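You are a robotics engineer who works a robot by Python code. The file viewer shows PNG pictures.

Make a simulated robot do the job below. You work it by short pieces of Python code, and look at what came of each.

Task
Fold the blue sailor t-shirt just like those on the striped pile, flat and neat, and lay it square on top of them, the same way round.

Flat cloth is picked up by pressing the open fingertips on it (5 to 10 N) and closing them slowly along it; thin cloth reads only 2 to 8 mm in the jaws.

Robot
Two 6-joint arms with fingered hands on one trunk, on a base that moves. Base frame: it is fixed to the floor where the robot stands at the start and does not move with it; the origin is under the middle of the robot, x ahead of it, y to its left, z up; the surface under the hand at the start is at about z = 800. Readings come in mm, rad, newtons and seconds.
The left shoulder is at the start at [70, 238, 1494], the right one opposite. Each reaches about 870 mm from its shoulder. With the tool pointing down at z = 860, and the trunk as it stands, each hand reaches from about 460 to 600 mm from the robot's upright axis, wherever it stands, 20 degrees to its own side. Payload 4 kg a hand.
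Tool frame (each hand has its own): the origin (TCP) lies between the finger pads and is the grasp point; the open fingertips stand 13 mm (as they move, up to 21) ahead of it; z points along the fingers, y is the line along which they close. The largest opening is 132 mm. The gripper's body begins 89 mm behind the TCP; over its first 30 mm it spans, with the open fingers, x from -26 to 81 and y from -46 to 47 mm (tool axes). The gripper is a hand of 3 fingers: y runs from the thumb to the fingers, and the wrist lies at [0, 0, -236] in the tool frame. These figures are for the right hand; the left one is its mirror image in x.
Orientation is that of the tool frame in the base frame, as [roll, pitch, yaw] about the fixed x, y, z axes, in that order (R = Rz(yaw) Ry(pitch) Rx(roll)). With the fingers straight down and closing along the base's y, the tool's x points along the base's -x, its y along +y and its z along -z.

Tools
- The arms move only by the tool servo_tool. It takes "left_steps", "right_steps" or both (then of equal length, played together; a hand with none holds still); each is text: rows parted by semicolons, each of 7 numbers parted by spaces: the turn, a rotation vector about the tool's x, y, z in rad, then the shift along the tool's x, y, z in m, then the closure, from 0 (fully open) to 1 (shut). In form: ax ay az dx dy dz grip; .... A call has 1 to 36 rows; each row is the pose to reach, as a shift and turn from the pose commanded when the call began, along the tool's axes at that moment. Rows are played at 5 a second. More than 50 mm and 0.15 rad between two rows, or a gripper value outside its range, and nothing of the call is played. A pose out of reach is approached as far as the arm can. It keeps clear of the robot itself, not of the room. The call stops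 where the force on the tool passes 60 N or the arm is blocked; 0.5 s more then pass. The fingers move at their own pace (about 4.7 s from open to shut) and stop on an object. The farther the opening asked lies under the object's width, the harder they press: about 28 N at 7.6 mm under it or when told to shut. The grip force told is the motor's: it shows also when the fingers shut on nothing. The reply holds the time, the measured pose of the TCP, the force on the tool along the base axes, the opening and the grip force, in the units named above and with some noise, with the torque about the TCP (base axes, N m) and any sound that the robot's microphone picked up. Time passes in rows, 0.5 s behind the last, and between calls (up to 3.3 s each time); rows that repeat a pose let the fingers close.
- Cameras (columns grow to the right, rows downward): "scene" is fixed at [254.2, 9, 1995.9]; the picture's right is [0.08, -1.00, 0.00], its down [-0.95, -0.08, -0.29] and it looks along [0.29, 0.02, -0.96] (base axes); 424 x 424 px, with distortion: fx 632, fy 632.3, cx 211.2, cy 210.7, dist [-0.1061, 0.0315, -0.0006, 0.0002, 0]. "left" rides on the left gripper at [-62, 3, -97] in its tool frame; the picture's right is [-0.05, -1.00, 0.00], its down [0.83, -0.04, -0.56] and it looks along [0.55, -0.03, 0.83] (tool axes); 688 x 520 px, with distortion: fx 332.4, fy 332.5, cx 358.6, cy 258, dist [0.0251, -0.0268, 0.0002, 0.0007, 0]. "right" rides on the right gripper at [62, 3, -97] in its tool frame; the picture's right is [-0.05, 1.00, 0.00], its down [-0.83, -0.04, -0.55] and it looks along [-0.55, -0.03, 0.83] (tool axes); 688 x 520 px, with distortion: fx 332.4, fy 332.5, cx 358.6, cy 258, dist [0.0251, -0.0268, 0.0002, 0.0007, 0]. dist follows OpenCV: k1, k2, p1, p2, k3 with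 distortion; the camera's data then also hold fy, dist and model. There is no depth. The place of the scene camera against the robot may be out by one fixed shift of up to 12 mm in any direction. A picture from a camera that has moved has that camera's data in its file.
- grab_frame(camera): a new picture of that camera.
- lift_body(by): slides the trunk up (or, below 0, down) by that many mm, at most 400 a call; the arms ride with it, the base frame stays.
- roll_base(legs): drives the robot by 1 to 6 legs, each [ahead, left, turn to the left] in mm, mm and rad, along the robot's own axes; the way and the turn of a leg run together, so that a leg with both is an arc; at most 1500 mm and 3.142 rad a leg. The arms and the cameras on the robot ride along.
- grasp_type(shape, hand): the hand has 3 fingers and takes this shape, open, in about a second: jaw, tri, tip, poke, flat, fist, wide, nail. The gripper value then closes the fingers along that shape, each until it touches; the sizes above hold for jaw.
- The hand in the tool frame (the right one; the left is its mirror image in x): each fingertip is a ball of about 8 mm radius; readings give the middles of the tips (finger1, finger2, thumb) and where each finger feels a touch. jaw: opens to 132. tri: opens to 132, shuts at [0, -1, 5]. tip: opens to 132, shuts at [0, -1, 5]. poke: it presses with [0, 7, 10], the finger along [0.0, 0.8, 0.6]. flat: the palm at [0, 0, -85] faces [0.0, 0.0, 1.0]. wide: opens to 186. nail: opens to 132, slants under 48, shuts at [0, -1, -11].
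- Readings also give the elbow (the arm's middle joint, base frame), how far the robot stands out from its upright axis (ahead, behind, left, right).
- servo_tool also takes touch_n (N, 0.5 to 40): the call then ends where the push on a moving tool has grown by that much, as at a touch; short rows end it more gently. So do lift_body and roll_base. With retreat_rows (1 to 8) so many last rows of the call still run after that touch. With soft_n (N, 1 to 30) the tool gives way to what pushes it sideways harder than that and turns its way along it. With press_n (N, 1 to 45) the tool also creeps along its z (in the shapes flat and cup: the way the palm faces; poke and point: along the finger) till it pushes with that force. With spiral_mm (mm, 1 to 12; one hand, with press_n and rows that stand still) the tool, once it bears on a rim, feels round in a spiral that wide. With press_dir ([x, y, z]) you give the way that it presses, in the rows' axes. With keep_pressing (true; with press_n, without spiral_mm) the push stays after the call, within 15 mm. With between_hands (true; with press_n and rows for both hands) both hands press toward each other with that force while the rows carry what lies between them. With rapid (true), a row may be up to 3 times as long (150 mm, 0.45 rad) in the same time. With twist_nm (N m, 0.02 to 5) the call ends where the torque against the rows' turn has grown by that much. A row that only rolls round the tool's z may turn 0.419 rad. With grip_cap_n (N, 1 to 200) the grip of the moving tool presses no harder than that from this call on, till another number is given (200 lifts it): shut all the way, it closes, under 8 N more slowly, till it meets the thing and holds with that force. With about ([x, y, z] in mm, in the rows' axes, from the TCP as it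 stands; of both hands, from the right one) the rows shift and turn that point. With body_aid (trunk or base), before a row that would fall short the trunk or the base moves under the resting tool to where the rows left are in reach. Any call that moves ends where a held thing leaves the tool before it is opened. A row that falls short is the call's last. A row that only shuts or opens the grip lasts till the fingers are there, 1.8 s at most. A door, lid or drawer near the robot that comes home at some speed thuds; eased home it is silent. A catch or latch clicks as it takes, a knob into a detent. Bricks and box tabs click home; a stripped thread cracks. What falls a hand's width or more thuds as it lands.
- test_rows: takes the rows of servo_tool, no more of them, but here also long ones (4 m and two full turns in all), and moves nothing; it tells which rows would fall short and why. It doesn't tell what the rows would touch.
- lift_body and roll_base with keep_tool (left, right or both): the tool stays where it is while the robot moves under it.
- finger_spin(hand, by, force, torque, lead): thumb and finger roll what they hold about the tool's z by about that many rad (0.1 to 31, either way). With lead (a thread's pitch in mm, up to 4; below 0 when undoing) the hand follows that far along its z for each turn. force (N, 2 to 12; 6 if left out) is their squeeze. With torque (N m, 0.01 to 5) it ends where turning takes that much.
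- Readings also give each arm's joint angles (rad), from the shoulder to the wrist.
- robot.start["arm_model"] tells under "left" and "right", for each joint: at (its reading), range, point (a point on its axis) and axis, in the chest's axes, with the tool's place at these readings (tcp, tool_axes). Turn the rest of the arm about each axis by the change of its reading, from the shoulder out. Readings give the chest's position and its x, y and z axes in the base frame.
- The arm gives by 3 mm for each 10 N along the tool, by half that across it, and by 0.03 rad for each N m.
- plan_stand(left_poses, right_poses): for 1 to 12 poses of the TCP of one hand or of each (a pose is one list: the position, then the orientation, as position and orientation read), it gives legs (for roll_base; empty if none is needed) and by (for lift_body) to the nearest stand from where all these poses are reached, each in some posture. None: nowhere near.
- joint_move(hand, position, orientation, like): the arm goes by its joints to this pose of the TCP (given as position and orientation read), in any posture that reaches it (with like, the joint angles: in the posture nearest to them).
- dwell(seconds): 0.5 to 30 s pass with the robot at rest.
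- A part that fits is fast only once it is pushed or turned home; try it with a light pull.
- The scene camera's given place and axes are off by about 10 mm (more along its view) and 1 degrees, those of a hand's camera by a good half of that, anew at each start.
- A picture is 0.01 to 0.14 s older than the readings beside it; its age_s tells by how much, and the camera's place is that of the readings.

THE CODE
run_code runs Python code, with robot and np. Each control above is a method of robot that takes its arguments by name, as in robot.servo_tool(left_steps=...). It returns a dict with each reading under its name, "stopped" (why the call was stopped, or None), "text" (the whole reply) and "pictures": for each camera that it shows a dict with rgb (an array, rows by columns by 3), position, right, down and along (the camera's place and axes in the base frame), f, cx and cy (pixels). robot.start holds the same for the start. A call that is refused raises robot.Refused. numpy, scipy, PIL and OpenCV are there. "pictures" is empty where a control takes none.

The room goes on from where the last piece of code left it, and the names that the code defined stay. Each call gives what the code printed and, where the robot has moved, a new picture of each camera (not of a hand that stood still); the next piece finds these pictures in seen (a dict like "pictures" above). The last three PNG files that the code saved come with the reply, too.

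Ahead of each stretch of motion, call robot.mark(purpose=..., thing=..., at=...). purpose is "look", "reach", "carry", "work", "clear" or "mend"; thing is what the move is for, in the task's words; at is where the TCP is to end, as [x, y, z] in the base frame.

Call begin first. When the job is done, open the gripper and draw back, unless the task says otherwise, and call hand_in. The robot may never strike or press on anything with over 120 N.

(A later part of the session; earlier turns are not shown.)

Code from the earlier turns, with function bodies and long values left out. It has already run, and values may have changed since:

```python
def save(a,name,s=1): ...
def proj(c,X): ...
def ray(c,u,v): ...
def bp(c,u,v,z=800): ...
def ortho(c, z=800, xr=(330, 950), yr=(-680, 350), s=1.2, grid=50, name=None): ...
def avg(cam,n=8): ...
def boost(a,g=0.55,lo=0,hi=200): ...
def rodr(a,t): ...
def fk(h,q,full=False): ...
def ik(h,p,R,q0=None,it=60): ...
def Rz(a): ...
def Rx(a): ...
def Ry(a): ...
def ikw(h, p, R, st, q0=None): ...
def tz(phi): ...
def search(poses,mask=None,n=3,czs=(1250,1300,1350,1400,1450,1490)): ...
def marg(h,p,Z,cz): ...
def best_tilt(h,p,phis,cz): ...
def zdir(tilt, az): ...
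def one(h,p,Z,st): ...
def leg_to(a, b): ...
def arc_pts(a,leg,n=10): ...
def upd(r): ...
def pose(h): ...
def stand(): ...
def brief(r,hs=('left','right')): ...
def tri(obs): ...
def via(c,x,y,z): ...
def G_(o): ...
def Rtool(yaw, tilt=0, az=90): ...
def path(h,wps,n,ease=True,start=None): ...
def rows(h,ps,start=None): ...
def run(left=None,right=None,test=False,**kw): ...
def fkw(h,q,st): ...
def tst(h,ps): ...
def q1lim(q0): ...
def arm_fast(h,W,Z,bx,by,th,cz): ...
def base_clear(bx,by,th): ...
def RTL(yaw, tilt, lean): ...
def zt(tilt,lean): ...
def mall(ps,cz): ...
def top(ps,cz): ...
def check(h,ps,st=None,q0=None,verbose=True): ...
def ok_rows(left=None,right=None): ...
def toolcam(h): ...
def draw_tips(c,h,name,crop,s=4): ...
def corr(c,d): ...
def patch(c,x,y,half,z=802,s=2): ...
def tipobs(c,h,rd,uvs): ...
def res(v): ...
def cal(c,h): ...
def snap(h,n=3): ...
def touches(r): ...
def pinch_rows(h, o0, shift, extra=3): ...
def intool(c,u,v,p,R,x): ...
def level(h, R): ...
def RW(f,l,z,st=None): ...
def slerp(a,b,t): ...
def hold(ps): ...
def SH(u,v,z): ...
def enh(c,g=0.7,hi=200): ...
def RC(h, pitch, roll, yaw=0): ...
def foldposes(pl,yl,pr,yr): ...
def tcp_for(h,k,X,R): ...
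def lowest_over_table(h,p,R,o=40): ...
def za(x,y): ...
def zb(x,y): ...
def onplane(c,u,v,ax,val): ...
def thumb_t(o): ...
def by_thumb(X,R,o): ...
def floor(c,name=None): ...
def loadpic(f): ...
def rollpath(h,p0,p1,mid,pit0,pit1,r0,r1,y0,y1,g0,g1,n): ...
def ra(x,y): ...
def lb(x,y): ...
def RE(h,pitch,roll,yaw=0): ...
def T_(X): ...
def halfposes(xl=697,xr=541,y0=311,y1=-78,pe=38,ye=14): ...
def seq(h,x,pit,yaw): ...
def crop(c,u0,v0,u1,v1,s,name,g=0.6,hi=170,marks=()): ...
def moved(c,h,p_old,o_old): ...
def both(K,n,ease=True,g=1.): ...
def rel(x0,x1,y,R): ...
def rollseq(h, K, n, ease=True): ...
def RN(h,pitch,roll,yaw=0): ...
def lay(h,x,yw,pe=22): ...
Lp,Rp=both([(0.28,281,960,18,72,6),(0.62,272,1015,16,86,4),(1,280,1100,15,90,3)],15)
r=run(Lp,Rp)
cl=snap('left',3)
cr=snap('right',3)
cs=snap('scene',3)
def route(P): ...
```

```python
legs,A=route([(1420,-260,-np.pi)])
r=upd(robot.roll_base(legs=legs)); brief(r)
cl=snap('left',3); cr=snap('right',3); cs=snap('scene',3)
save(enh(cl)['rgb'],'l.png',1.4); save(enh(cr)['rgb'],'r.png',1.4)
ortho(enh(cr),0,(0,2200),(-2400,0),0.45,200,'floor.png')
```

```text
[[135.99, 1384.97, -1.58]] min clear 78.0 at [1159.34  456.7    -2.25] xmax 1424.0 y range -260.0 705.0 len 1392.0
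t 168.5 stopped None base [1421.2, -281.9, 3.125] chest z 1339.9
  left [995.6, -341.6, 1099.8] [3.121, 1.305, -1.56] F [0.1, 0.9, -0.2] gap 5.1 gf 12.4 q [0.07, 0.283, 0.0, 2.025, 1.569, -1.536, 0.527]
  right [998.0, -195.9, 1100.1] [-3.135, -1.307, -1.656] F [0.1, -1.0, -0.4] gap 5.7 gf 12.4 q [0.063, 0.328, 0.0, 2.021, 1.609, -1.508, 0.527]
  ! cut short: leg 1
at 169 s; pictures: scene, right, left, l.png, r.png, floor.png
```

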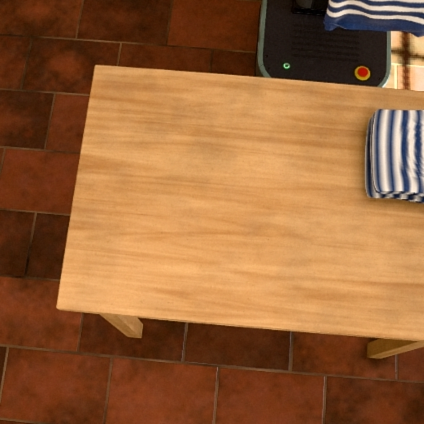

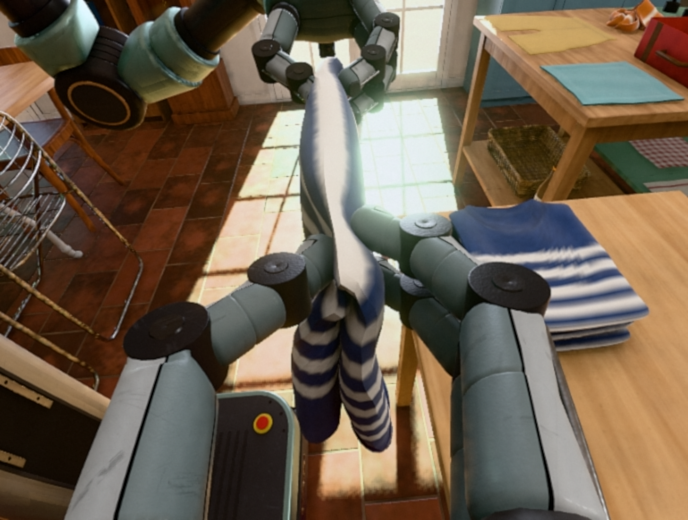

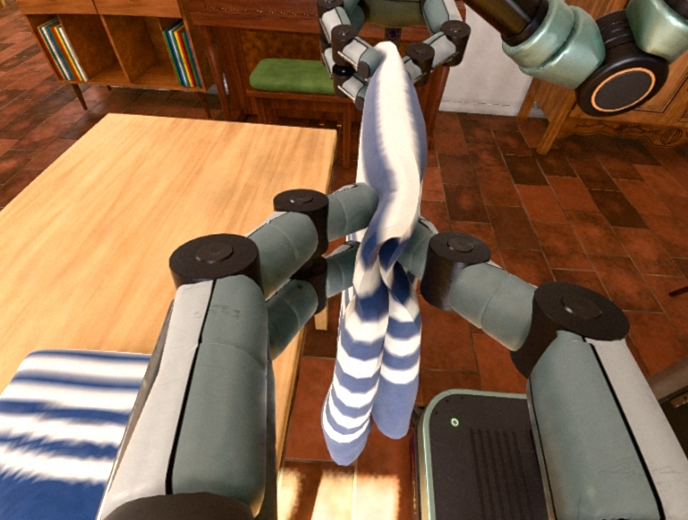

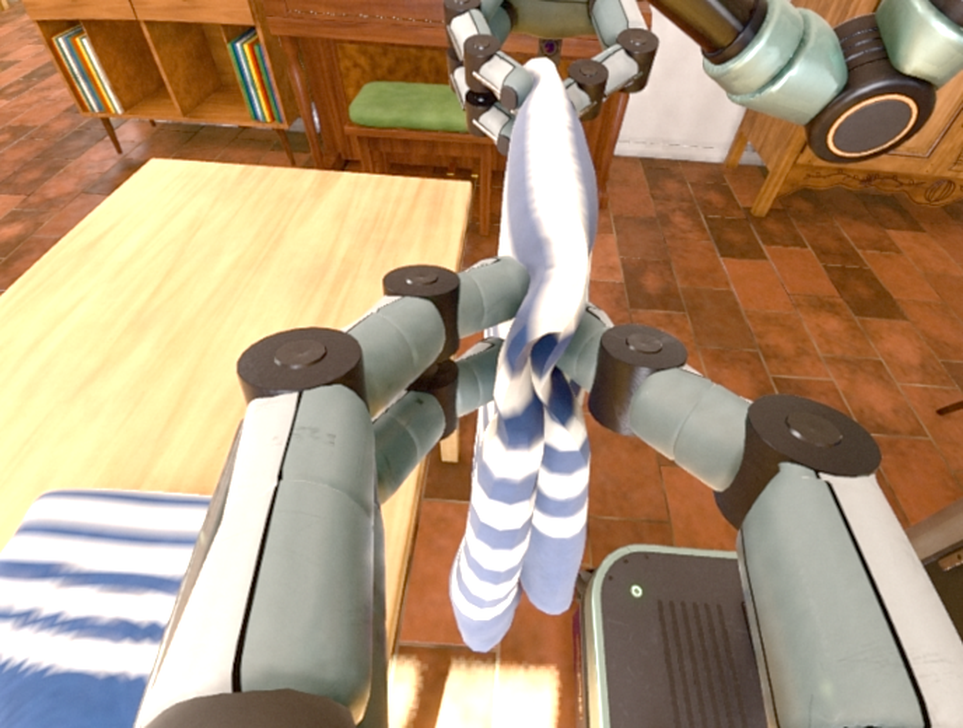

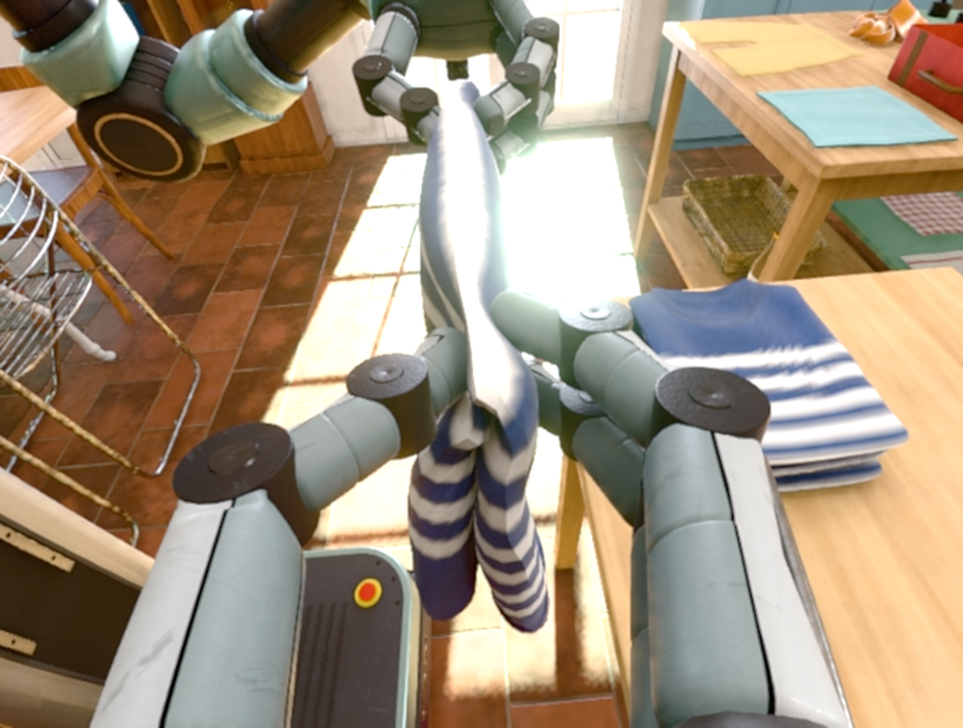

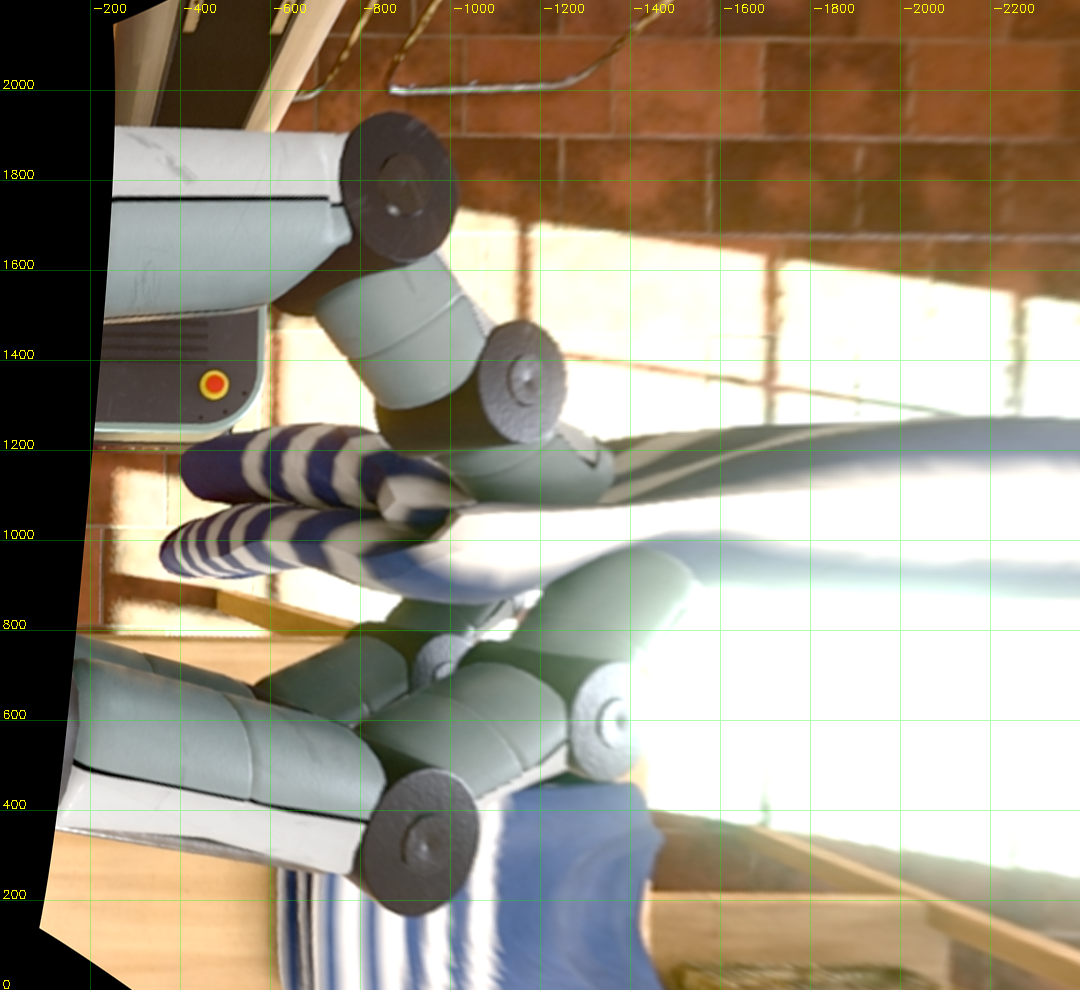

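```python
print(r['text'][:500]); print([l for l in r['text'].split('\n') if 'short' in l or 'leg' in l or 'stopp' in l])
cl=snap('left',5); cr=snap('right',5); clM,crM=cl,cr
for nm,(u,v,z) in dict(sidecornerNear=(585,120,800),sidecornerFar=(474,17,800),sidelegFar=(455,182,0),door=(390,96,0)).items(): print(nm,bp(cr,u,v,z).round())
a=ortho(enh(cr,0.8,230),854,(630,900),(-560,-230),2.5,50); b=ortho(enh(cl,1.0,255),854,(630,900),(-560,-230),2.5,50)
save(np.vstack([a,b]),'pile.png')
crop(cr,270,150,420,460,3,'r.png',g=0.7,hi=220); crop(cl,300,150,450,470,3,'l.png',g=1,hi=255)
```

```text
time_s: 168.5
left_position: [995.6, -341.6, 1099.8]
left_orientation: [3.121, 1.305, -1.56]
left_force: [0.1, 0.9, -0.2]
left_torque: [0.0, -0.01, 0.02]
left_finger_gap: 5.1
left_grasp_force: 12.4
left_shape: jaw
left_fingertips: [[-11.7, 9.9, 5.2], [11.7, 9.7, 4.9], [0.0, -10.0, 4.3]]
left_joint angles: [0.07, 0.283, 0.0, 2.025, 1.569, -1.536, 0.527]
left_elbow: [1293.0, -606.0, 1035.0]
right_position: [998.0, -195.9, 1100.1]
right_orientation: [-3.135, -1.307, -1.656]
right_force: [0.1, -1.0,
['cut short: leg 1']
sidecornerNear [ 429. -814.  800.]
sidecornerFar [  405. -1694.   800.]
sidelegFar [  349. -1683.     0.]
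door [  547. -2906.     0.]
at 169 s; pictures: pile.png, r.png, l.png
```

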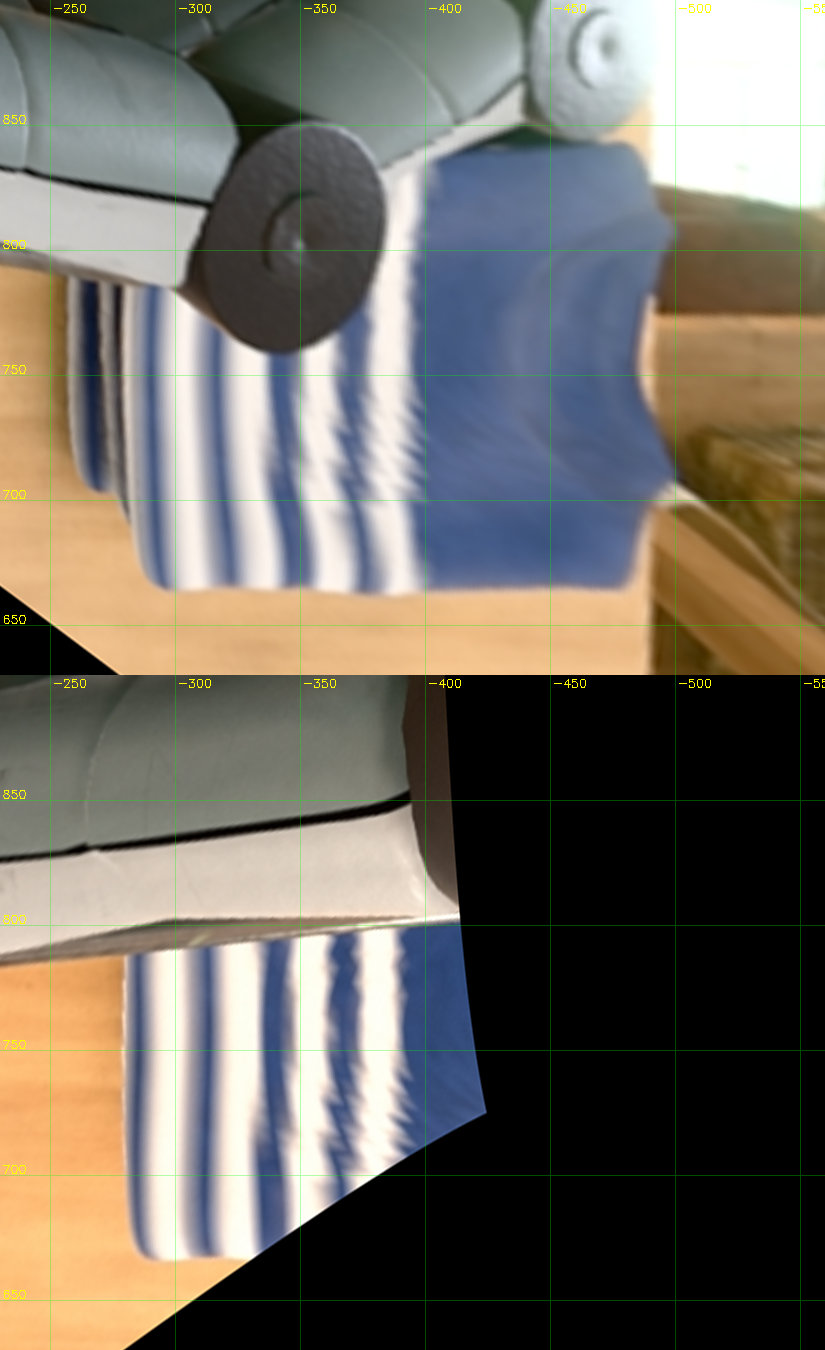

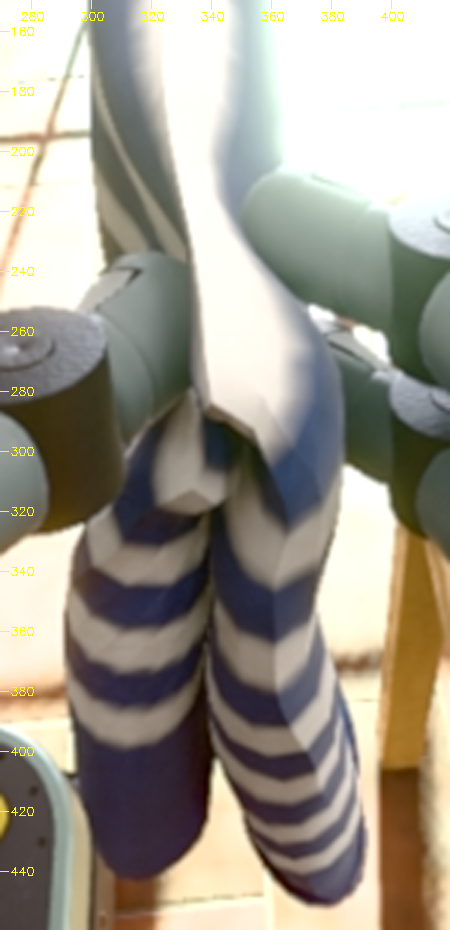

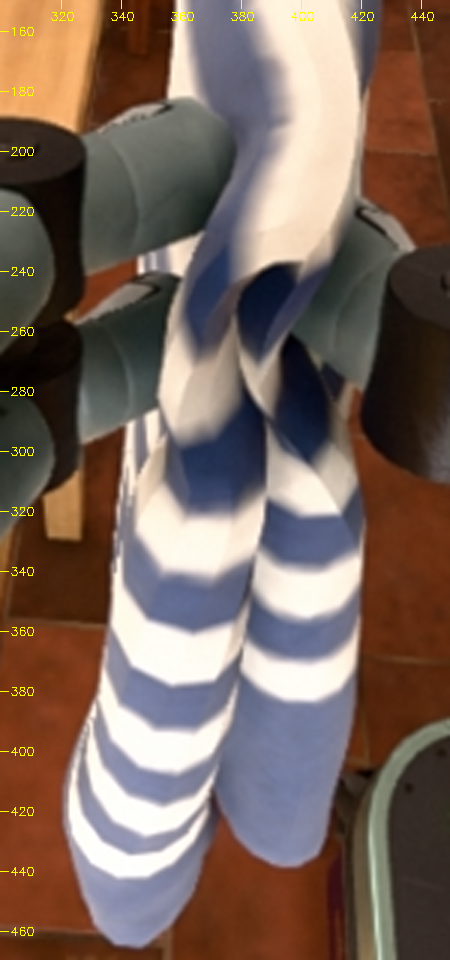

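```python
legs,A=route([(768,-838,np.pi/2+0.01)])
r=upd(robot.roll_base(legs=legs)); brief(r)
cl=snap('left',4); cr=snap('right',4); cs=snap('scene',3)
save(enh(cl,0.9,245)['rgb'],'l.png',1.4); save(enh(cr,0.8,230)['rgb'],'r.png',1.4)
```

```text
[[72.87, 946.61, -1.54]] min clear 56.0 at [ 925.5  -828.25    1.84] xmax 1421.0 y range -839.0 -282.0 len 949.0
t 173.9 stopped None base [752.8, -846.9, 1.578] chest z 1339.9
  left [684.8, -423.6, 1099.7] [3.122, 1.304, -3.103] F [0.8, -0.1, -0.2] gap 5.1 gf 12.2 q [0.07, 0.283, 0.0, 2.025, 1.569, -1.536, 0.527]
  right [830.6, -422.1, 1099.7] [-3.131, -1.309, 3.081] F [-0.4, -0.4, -0.5] gap 5.7 gf 12.3 q [0.063, 0.328, 0.0, 2.021, 1.609, -1.508, 0.527]
  ! cut short: leg 1
at 175 s; pictures: scene, right, left, l.png, r.png
```

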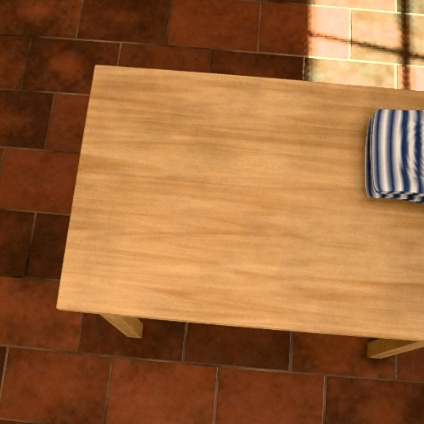

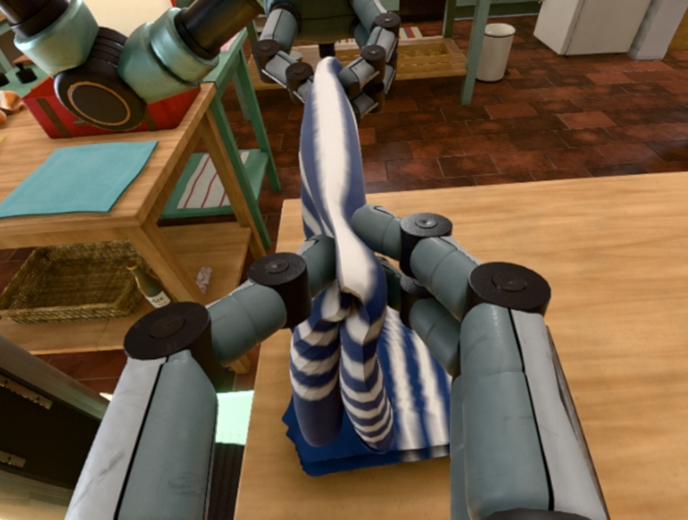

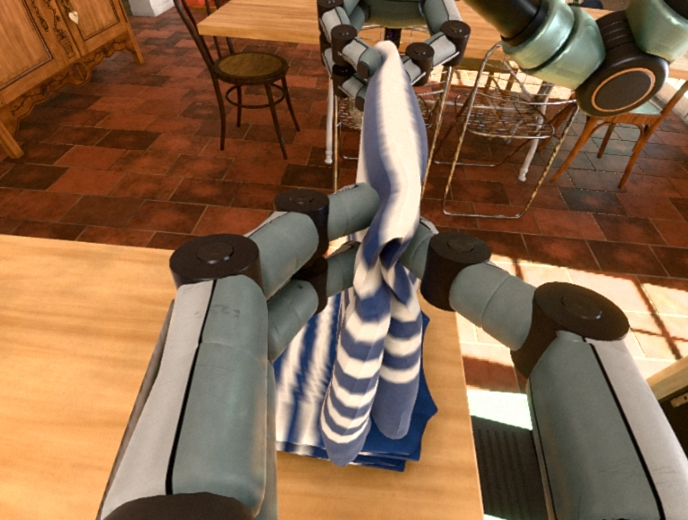

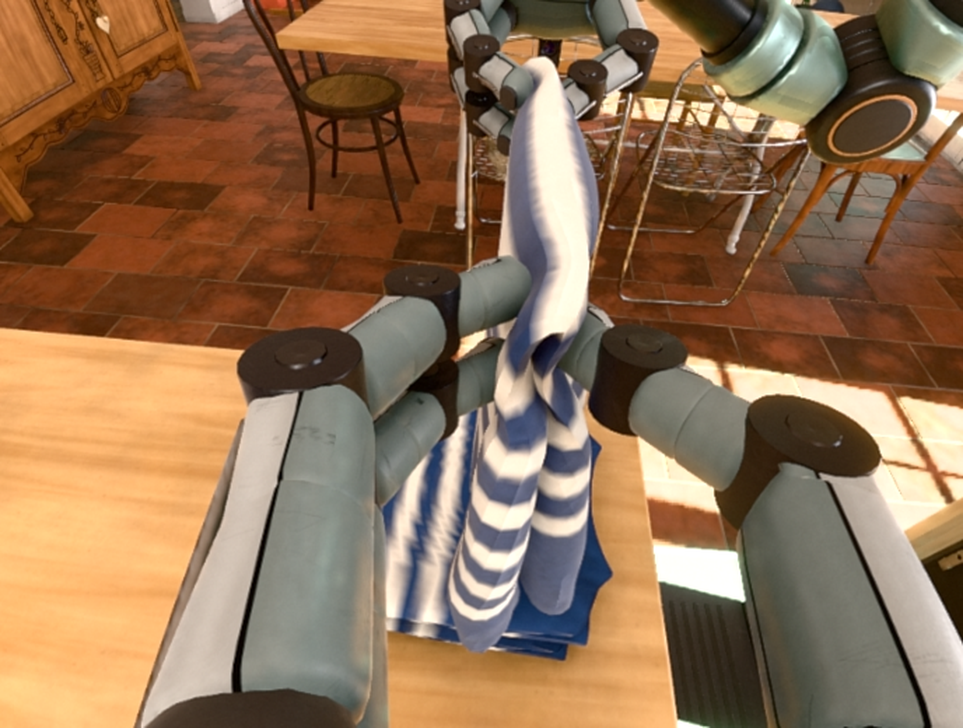

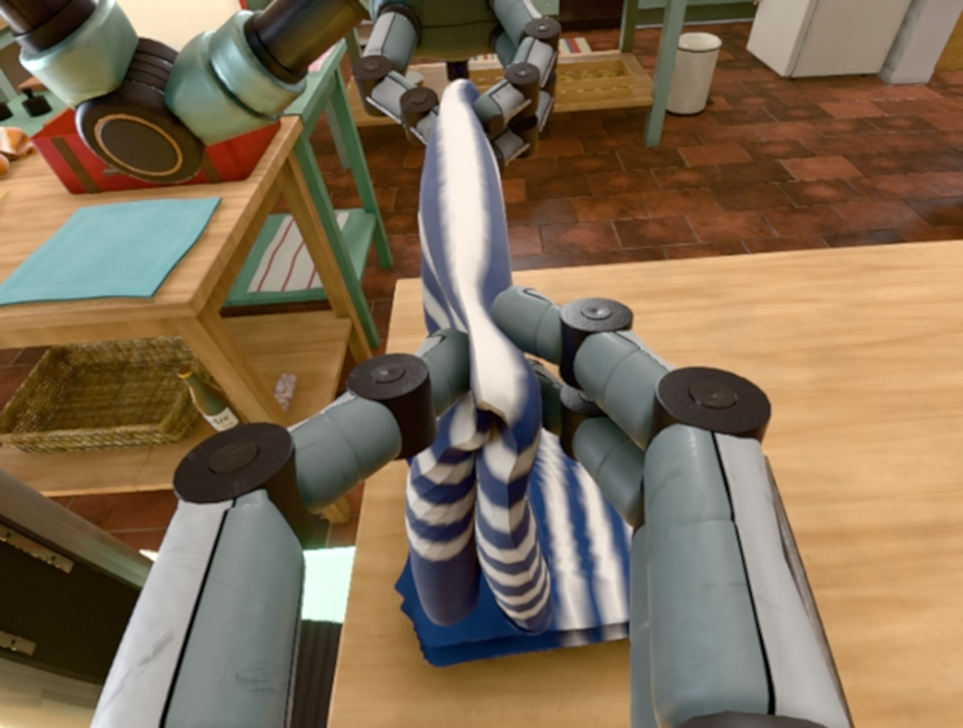

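```python
clE,crE=cl,cr
P=[((x,y,853),(0,255,0)) for x in(668,851) for y in range(-485,-280,20)]+[((x,-503,853),(255,0,0)) for x in(707,812)]+[((x,-548,800),(255,255,0)) for x in range(600,920,20)]
crop(cr,220,280,470,500,4,'r.png',g=0.6,hi=200,marks=P); crop(cl,260,280,500,500,4,'l.png',g=0.8,hi=240,marks=P)
print(cl['position'],cr['position'])
```

```text
[ 601.892 -415.774 1182.572] [ 908.795 -416.943 1191.607]
at 175 s; pictures: r.png, l.png
```

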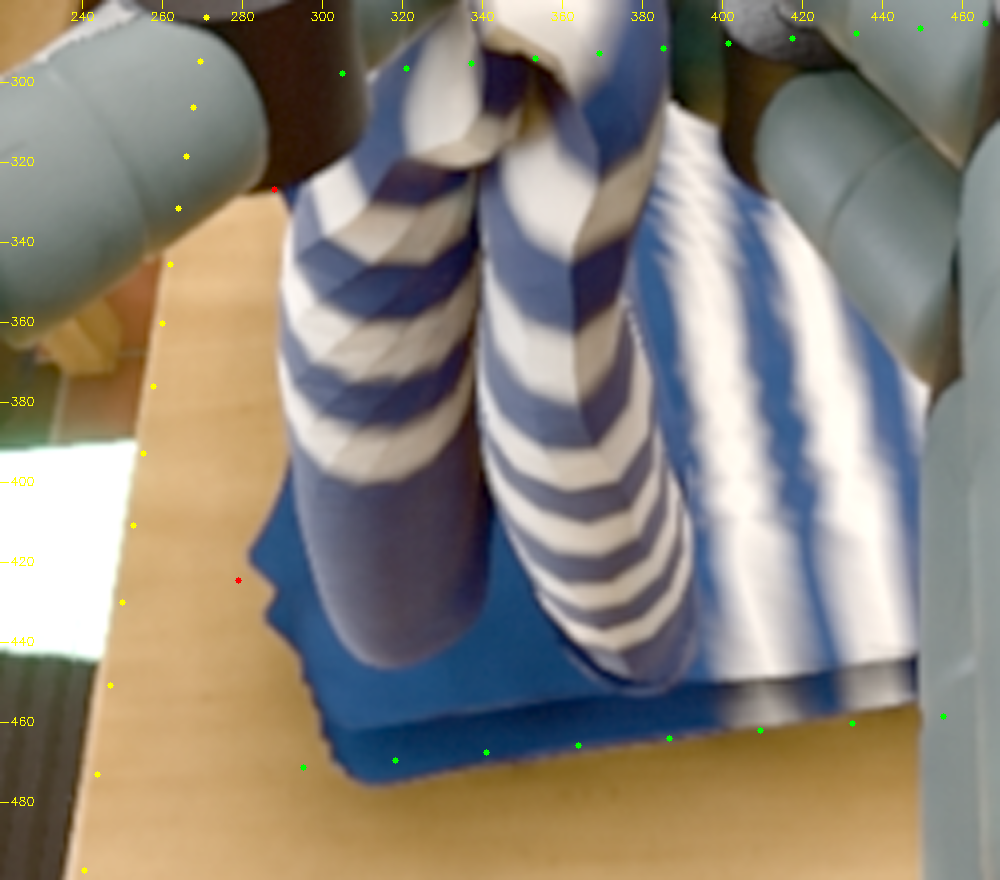

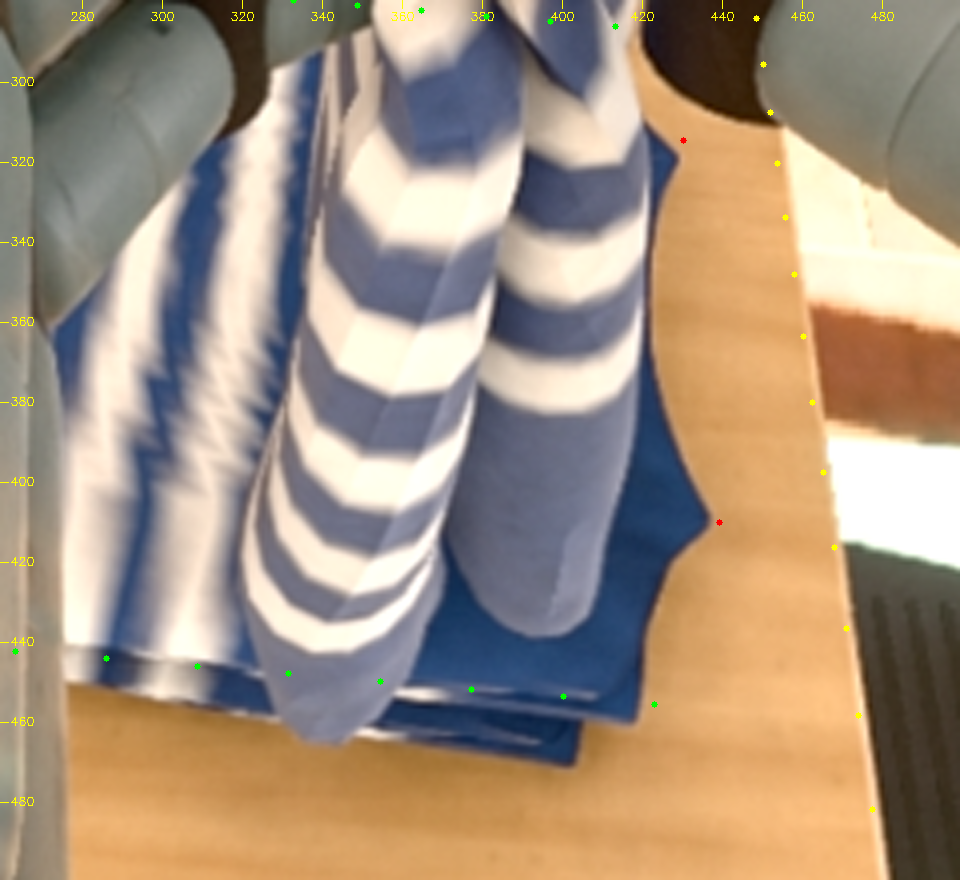

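```python
print('far tip',tri([(cr,282,418),(cl,429,318)]))
print('near tip',bp(cl,437,409,850).round(1), bp(cl,437,409,853).round(1))
for z in(850,853):
    print(z,'far edge',[bp(cr,u,v,z).round(1) for u,v in((305,461),(350,456),(440,444))],'near edge',[bp(cl,u,v,z).round(1) for u,v in((410,452),(365,451),(280,440))])
print('shoulder L',bp(cl,395,438,925).round(),'shoulder R',bp(cr,317,446,920).round(),'hem L',bp(cl,340,465,920).round(),'hem R',bp(cr,380,452,925).round())
for c,pts in((cl,((322,420),(371,420),(372,405),(416,390))),(cr,((293,390),(342,410),(347,420),(393,420)))):
    print([bp(c,u,v,965).round() for u,v in pts])
ortho(enh(snap('scene',6)),853,(620,900),(-420,-220),4,20,'s.png')
```

```text
far tip (array([ 806.571, -500.681,  854.136]), [array([-0.1, -0. ]), array([-0.1,  0. ])])
near tip [ 708.9 -501.6  850. ] [ 707.9 -500.8  853. ]
850 far edge [array([ 843.1, -477.5,  850. ]), array([ 842.1, -437.1,  850. ]), array([ 838.2, -355.2,  850. ])] near edge [array([ 670.6, -474.1,  850. ]), array([ 668.4, -434.3,  850. ]), array([ 671.5, -358.5,  850. ])]
853 far edge [array([ 843.7, -477. ,  853. ]), array([ 842.7, -436.9,  853. ]), array([ 838.9, -355.7,  853. ])] near edge [array([ 670. , -473.5,  853. ]), array([ 667.8, -434.1,  853. ]), array([ 670.9, -359. ,  853. ])]
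shoulder L [ 663. -451.  925.] shoulder R [ 848. -457.  920.] hem L [ 645. -414.  920.] hem R [ 856. -411.  925.]
[array([ 660., -401.,  965.]), array([ 662., -431.,  965.]), array([ 671., -431.,  965.]), array([ 683., -459.,  965.])]
[array([ 823., -467.,  965.]), array([ 838., -434.,  965.]), array([ 845., -431.,  965.]), array([ 847., -402.,  965.])]
at 175 s; pictures: s.png
```

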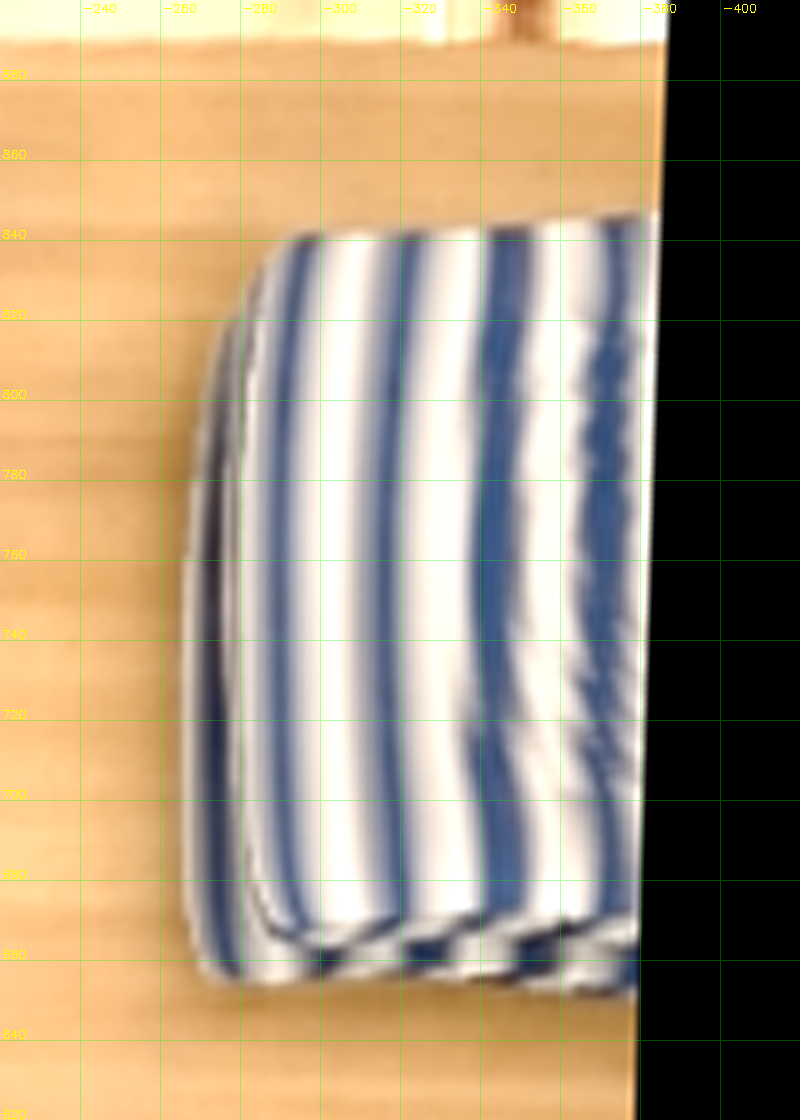

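```python
XL2,XR2=685.5,832.
def bothN(K,n,ease=True,g=1.):
    out=[]
    for h,x in(('left',XL2),('right',XR2)):
        out.append(path(h,[(t,(x,y,z),RN(h,pit,ro,yaw),g) for t,y,z,pit,ro,yaw in K],n,ease))
    return out
K=[(0.18,-470,1088,15,90,3),(0.36,-508,1062,15,90,3),(0.50,-508,1038,15,92,3),(0.66,-476,1026,16,101,2),(0.83,-440,1005,17,113,1),(1,-402,972,18,128,0)]
Lp,Rp=bothN(K,22)
qL=check('left',Lp); qR=check('right',Rp); print(ok_rows(Lp,Rp)); print([tuple(int(v) for v in p[1:]) for p,R,g in Lp])
for yw in(0,-3,-5):
    check('left',[(np.array([XL2,-301,882]),RN('left',22,172,yw),1)],q0=qL); check('right',[(np.array([XR2,-301,882]),RN('right',22,172,yw),1)],q0=qR)
r=run(Lp,Rp)
cl=snap('left',3); cr=snap('right',3); cs=snap('scene',3)
save(enh(cl,0.8,235)['rgb'],'l.png',1.4); save(enh(cr,0.7,210)['rgb'],'r.png',1.4)
```

```text
left err 0.3 body 0.30 margins [0.9  0.56 0.32 1.25 0.39 2.2 ] step 15 mm 0.063 rad dq 0.05 q end [ 0.11  0.16  1.6   1.42 -1.62  0.8 ]
right err 0.3 body 0.35 margins [0.88 0.6  0.32 1.19 0.41 2.2 ] step 15 mm 0.063 rad dq 0.05 q end [ 0.09  0.2   1.61  1.46 -1.6   0.8 ]
True
[(-431, 1098), (-441, 1096), (-451, 1094), (-461, 1091), (-472, 1087), (-485, 1081), (-498, 1073), (-507, 1065), (-508, 1056), (-508, 1046), (-508, 1038), (-501, 1033), (-488, 1029), (-475, 1025), (-464, 1020), (-454, 1014), (-444, 1007), (-434, 1000), (-425, 993), (-416, 985), (-408, 978), (-402, 972)]
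left err 0.0 body 0.27 margins [1.67 0.49 0.76 1.6  0.47 1.83] step 0 mm 0.000 rad dq 0.00 q end [ 0.52  0.08  0.79  1.26 -1.54  1.17]
right err 0.0 body 0.30 margins [1.66 0.51 0.78 1.58 0.46 1.83] step 0 mm 0.000 rad dq 0.00 q end [ 0.5   0.11  0.81  1.28 -1.54  1.18]
left err 0.0 body 0.29 margins [1.73 0.48 0.66 1.62 0.43 1.89] step 0 mm 0.000 rad dq 0.00 q end [ 0.58  0.08  0.69  1.24 -1.57  1.11]
right err 0.0 body 0.31 margins [1.72 0.51 0.68 1.6  0.43 1.88] step 0 mm 0.000 rad dq 0.00 q end [ 0.56  0.11  0.72  1.26 -1.58  1.12]
left err 0.1 body 0.30 margins [1.78 0.48 0.57 1.64 0.42 1.93] step 0 mm 0.000 rad dq 0.00 q end [ 0.63  0.08  0.61  1.22 -1.59  1.07]
right err 0.1 body 0.32 margins [1.76 0.51 0.6  1.62 0.41 1.93] step 0 mm 0.000 rad dq 0.00 q end [ 0.61  0.1   0.64  1.24 -1.6   1.08]
t 180.3 stopped None base [752.6, -847.0, 1.578] chest z 1339.8
  left [684.7, -401.8, 971.6] [-2.058, 0.848, -1.951] F [1.2, -0.1, 0.0] gap 5.4 gf 12.1 q [0.094, 0.162, 0.0, 1.628, 1.422, -1.618, 0.803]
  right [831.5, -401.6, 972.0] [-2.058, -0.85, 1.95] F [-1.0, -0.4, -0.8] gap 5.7 gf 12.0 q [0.08, 0.204, 0.0, 1.637, 1.464, -1.595, 0.801]
at 181 s; pictures: scene, right, left, l.png, r.png
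```

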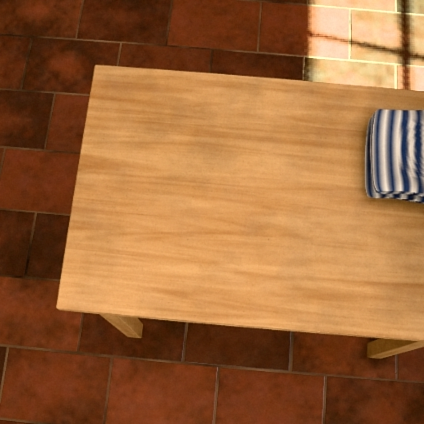

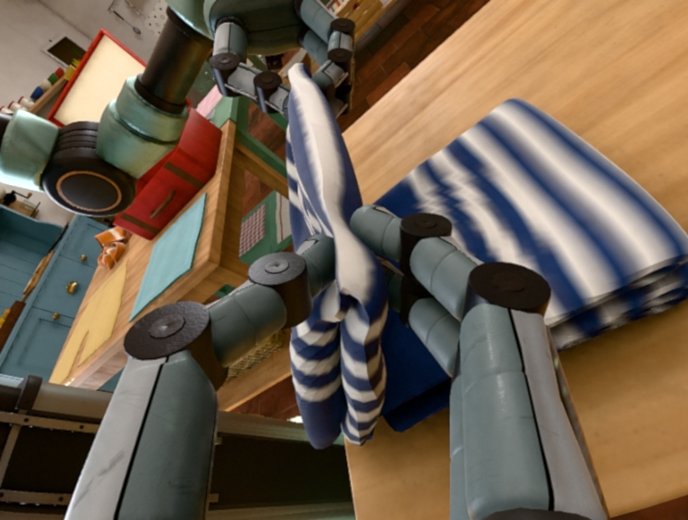

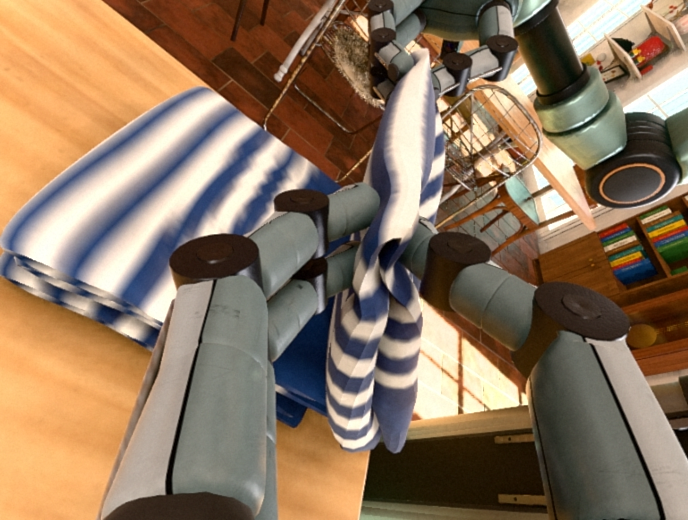

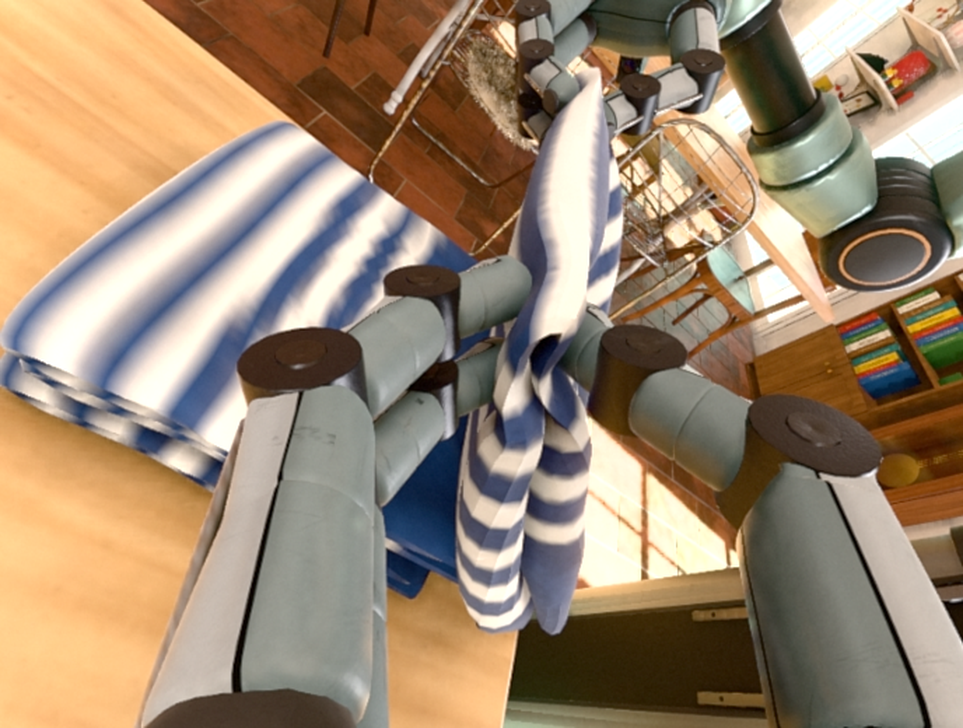

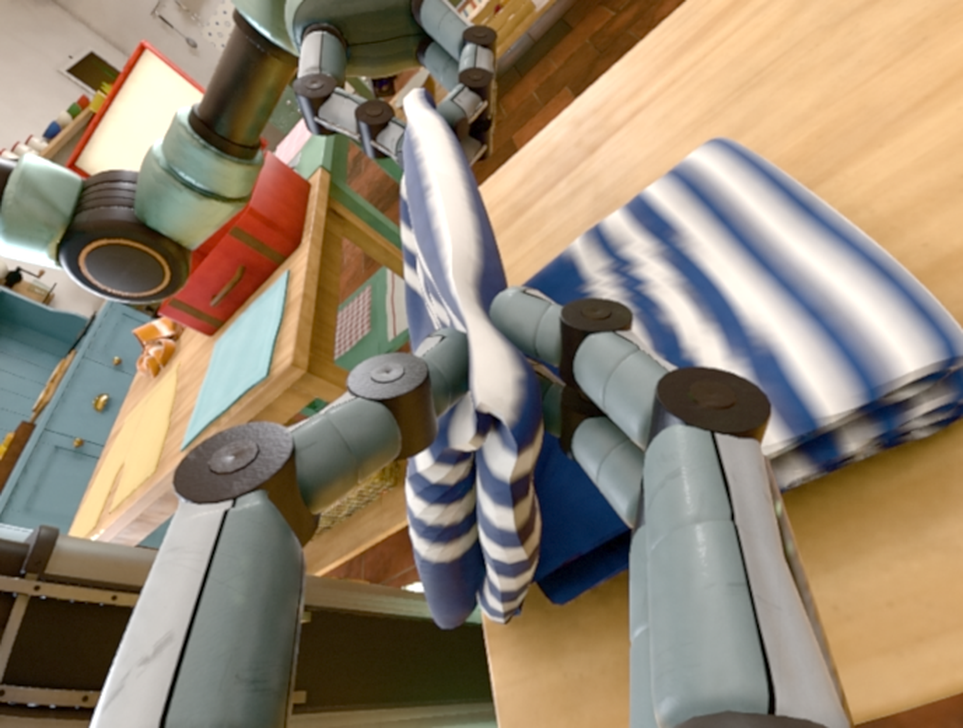

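```python
cl=snap('left',6); cr=snap('right',6)
P=[((x,y,853),(0,255,0)) for x in(669,843) for y in range(-478,-380,20)]+[((x,-501,853),(255,0,0)) for x in(708,807)]+[((x,-548,800),(255,255,0)) for x in range(600,920,20)]
crop(cr,270,300,440,470,6,'r.png',g=0.55,hi=190,marks=P); crop(cl,270,300,440,470,6,'l.png',g=0.7,hi=230,marks=P)
print(cl['position'],cr['position'])
for u,v in((352,450),(375,445),(397,452),(330,420)): print('L',(u,v),[onplane(cl,u,v,0,x) for x in(660,670)])
for u,v in((358,444),(320,448),(385,400)): print('R',(u,v),[onplane(cr,u,v,0,x) for x in(853,843)])
```

```text
[ 601.604 -354.638 1039.445] [ 912.004 -353.035 1048.865]
L (352, 450) [array([ 660. , -516.3,  819.8]), array([ 670. , -544. ,  782.2])]
L (375, 445) [array([ 660. , -511.3,  850.6]), array([ 670. , -538.2,  818.3])]
L (397, 452) [array([ 660. , -526.2,  856.1]), array([ 670. , -555.6,  824.7])]
L (330, 420) [array([ 660. , -468.2,  858.1]), array([ 670. , -487.7,  827. ])]
R (358, 444) [array([ 853. , -501.5,  848.1]), array([ 843. , -526.6,  814.1])]
R (320, 448) [array([ 853. , -513.9,  872. ]), array([ 843. , -541.1,  842. ])]
R (385, 400) [array([ 853. , -444.5,  895.4]), array([ 843. , -460. ,  869.4])]
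at 181 s; pictures: r.png, l.png
```

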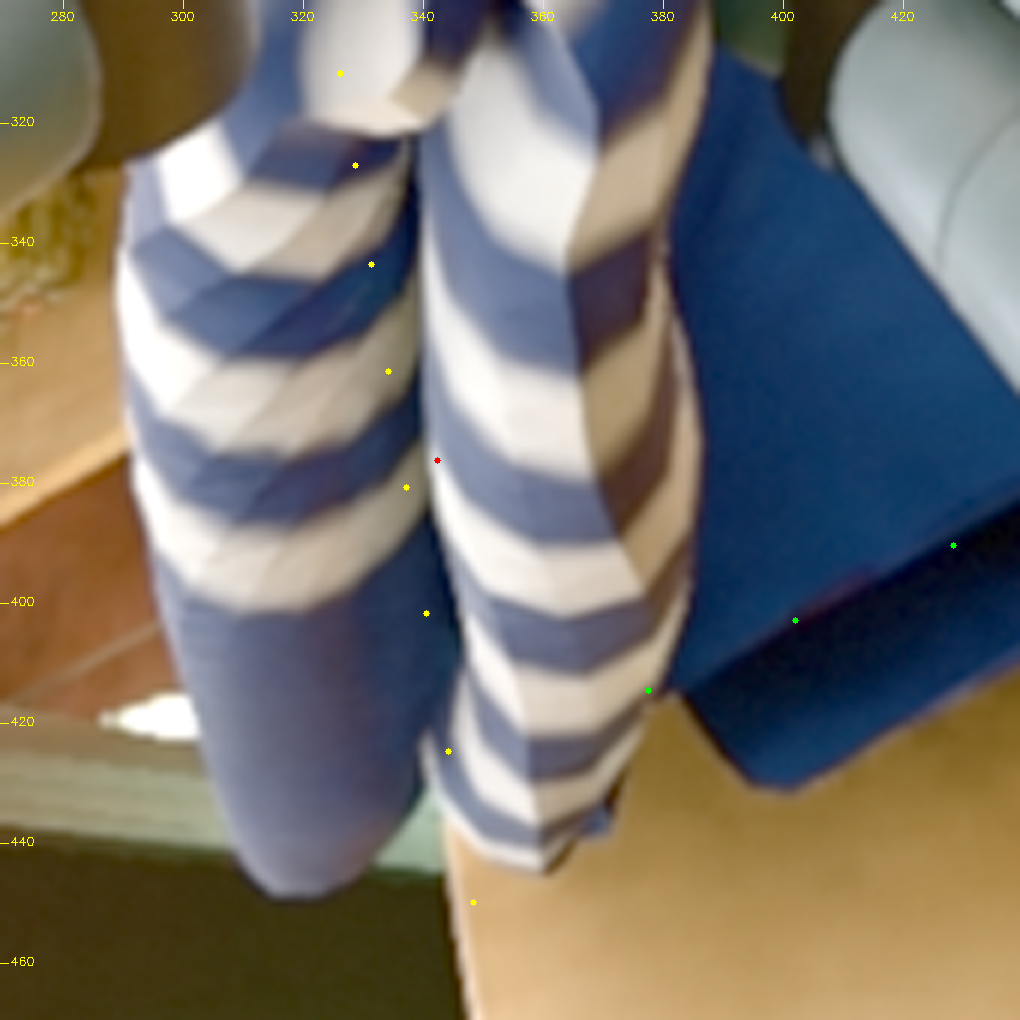

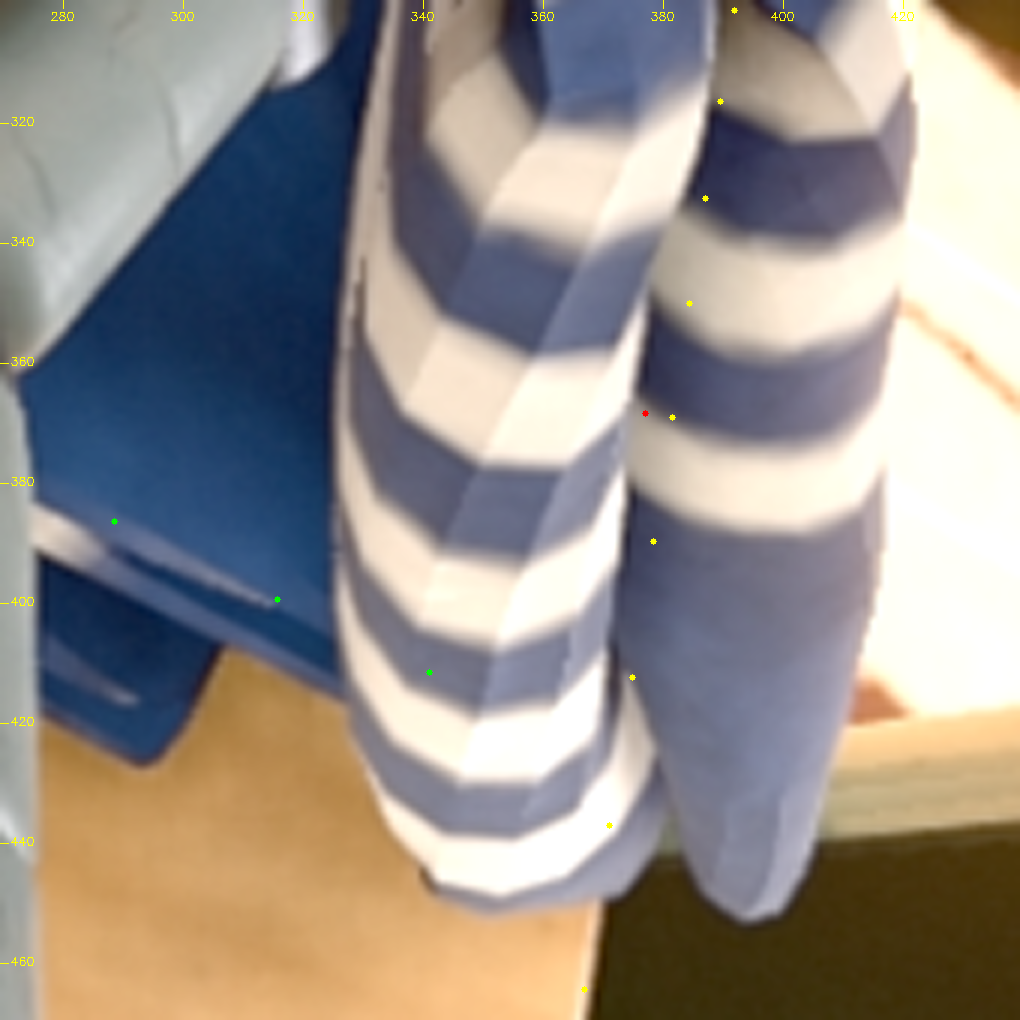

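```python
XL2,XR2=685.,831.5
Lp,Rp=bothN([(0.36,-360,942,19,145,-1),(0.7,-328,910,21,160,-2),(1,-305,884,22,171,-3)],13)
check('left',Lp); check('right',Rp); print(ok_rows(Lp,Rp))
r=run(Lp,Rp)
cl=snap('left',4); cr=snap('right',4); cs=snap('scene',4)
save(enh(cl,0.8,235)['rgb'],'l.png',1.5); save(enh(cr,0.7,210)['rgb'],'r.png',1.5); ortho(enh(cs),870,(600,920),(-420,-200),3,20,'s.png')
```

```text
left err 0.3 body 0.26 margins [1.28 0.48 0.71 1.45 0.38 1.88] step 13 mm 0.072 rad dq 0.08 q end [ 0.55  0.08  0.74  1.24 -1.58  1.12]
right err 0.3 body 0.28 margins [1.27 0.51 0.73 1.42 0.39 1.88] step 13 mm 0.072 rad dq 0.08 q end [ 0.54  0.11  0.77  1.26 -1.59  1.13]
True
t 184.0 stopped None base [752.6, -847.0, 1.578] chest z 1339.9
  left [685.3, -304.7, 886.2] [-1.958, 0.145, -1.677] F [0.9, -0.6, 5.7] gap 5.1 gf 12.3 q [0.515, 0.086, 0.0, 0.824, 1.25, -1.588, 1.157]
  right [832.0, -305.2, 883.9] [-1.962, -0.147, 1.682] F [-0.9, -0.4, 0.8] gap 5.4 gf 11.9 q [0.503, 0.112, 0.0, 0.836, 1.267, -1.593, 1.152]
  ! left_touch: [-, [12.1, 30.6, -3.8], -]
  ! right_touch: [-, [-12.4, 25.5, 2.1], -]
at 191 s; pictures: scene, right, left, l.png, r.png, s.png
```

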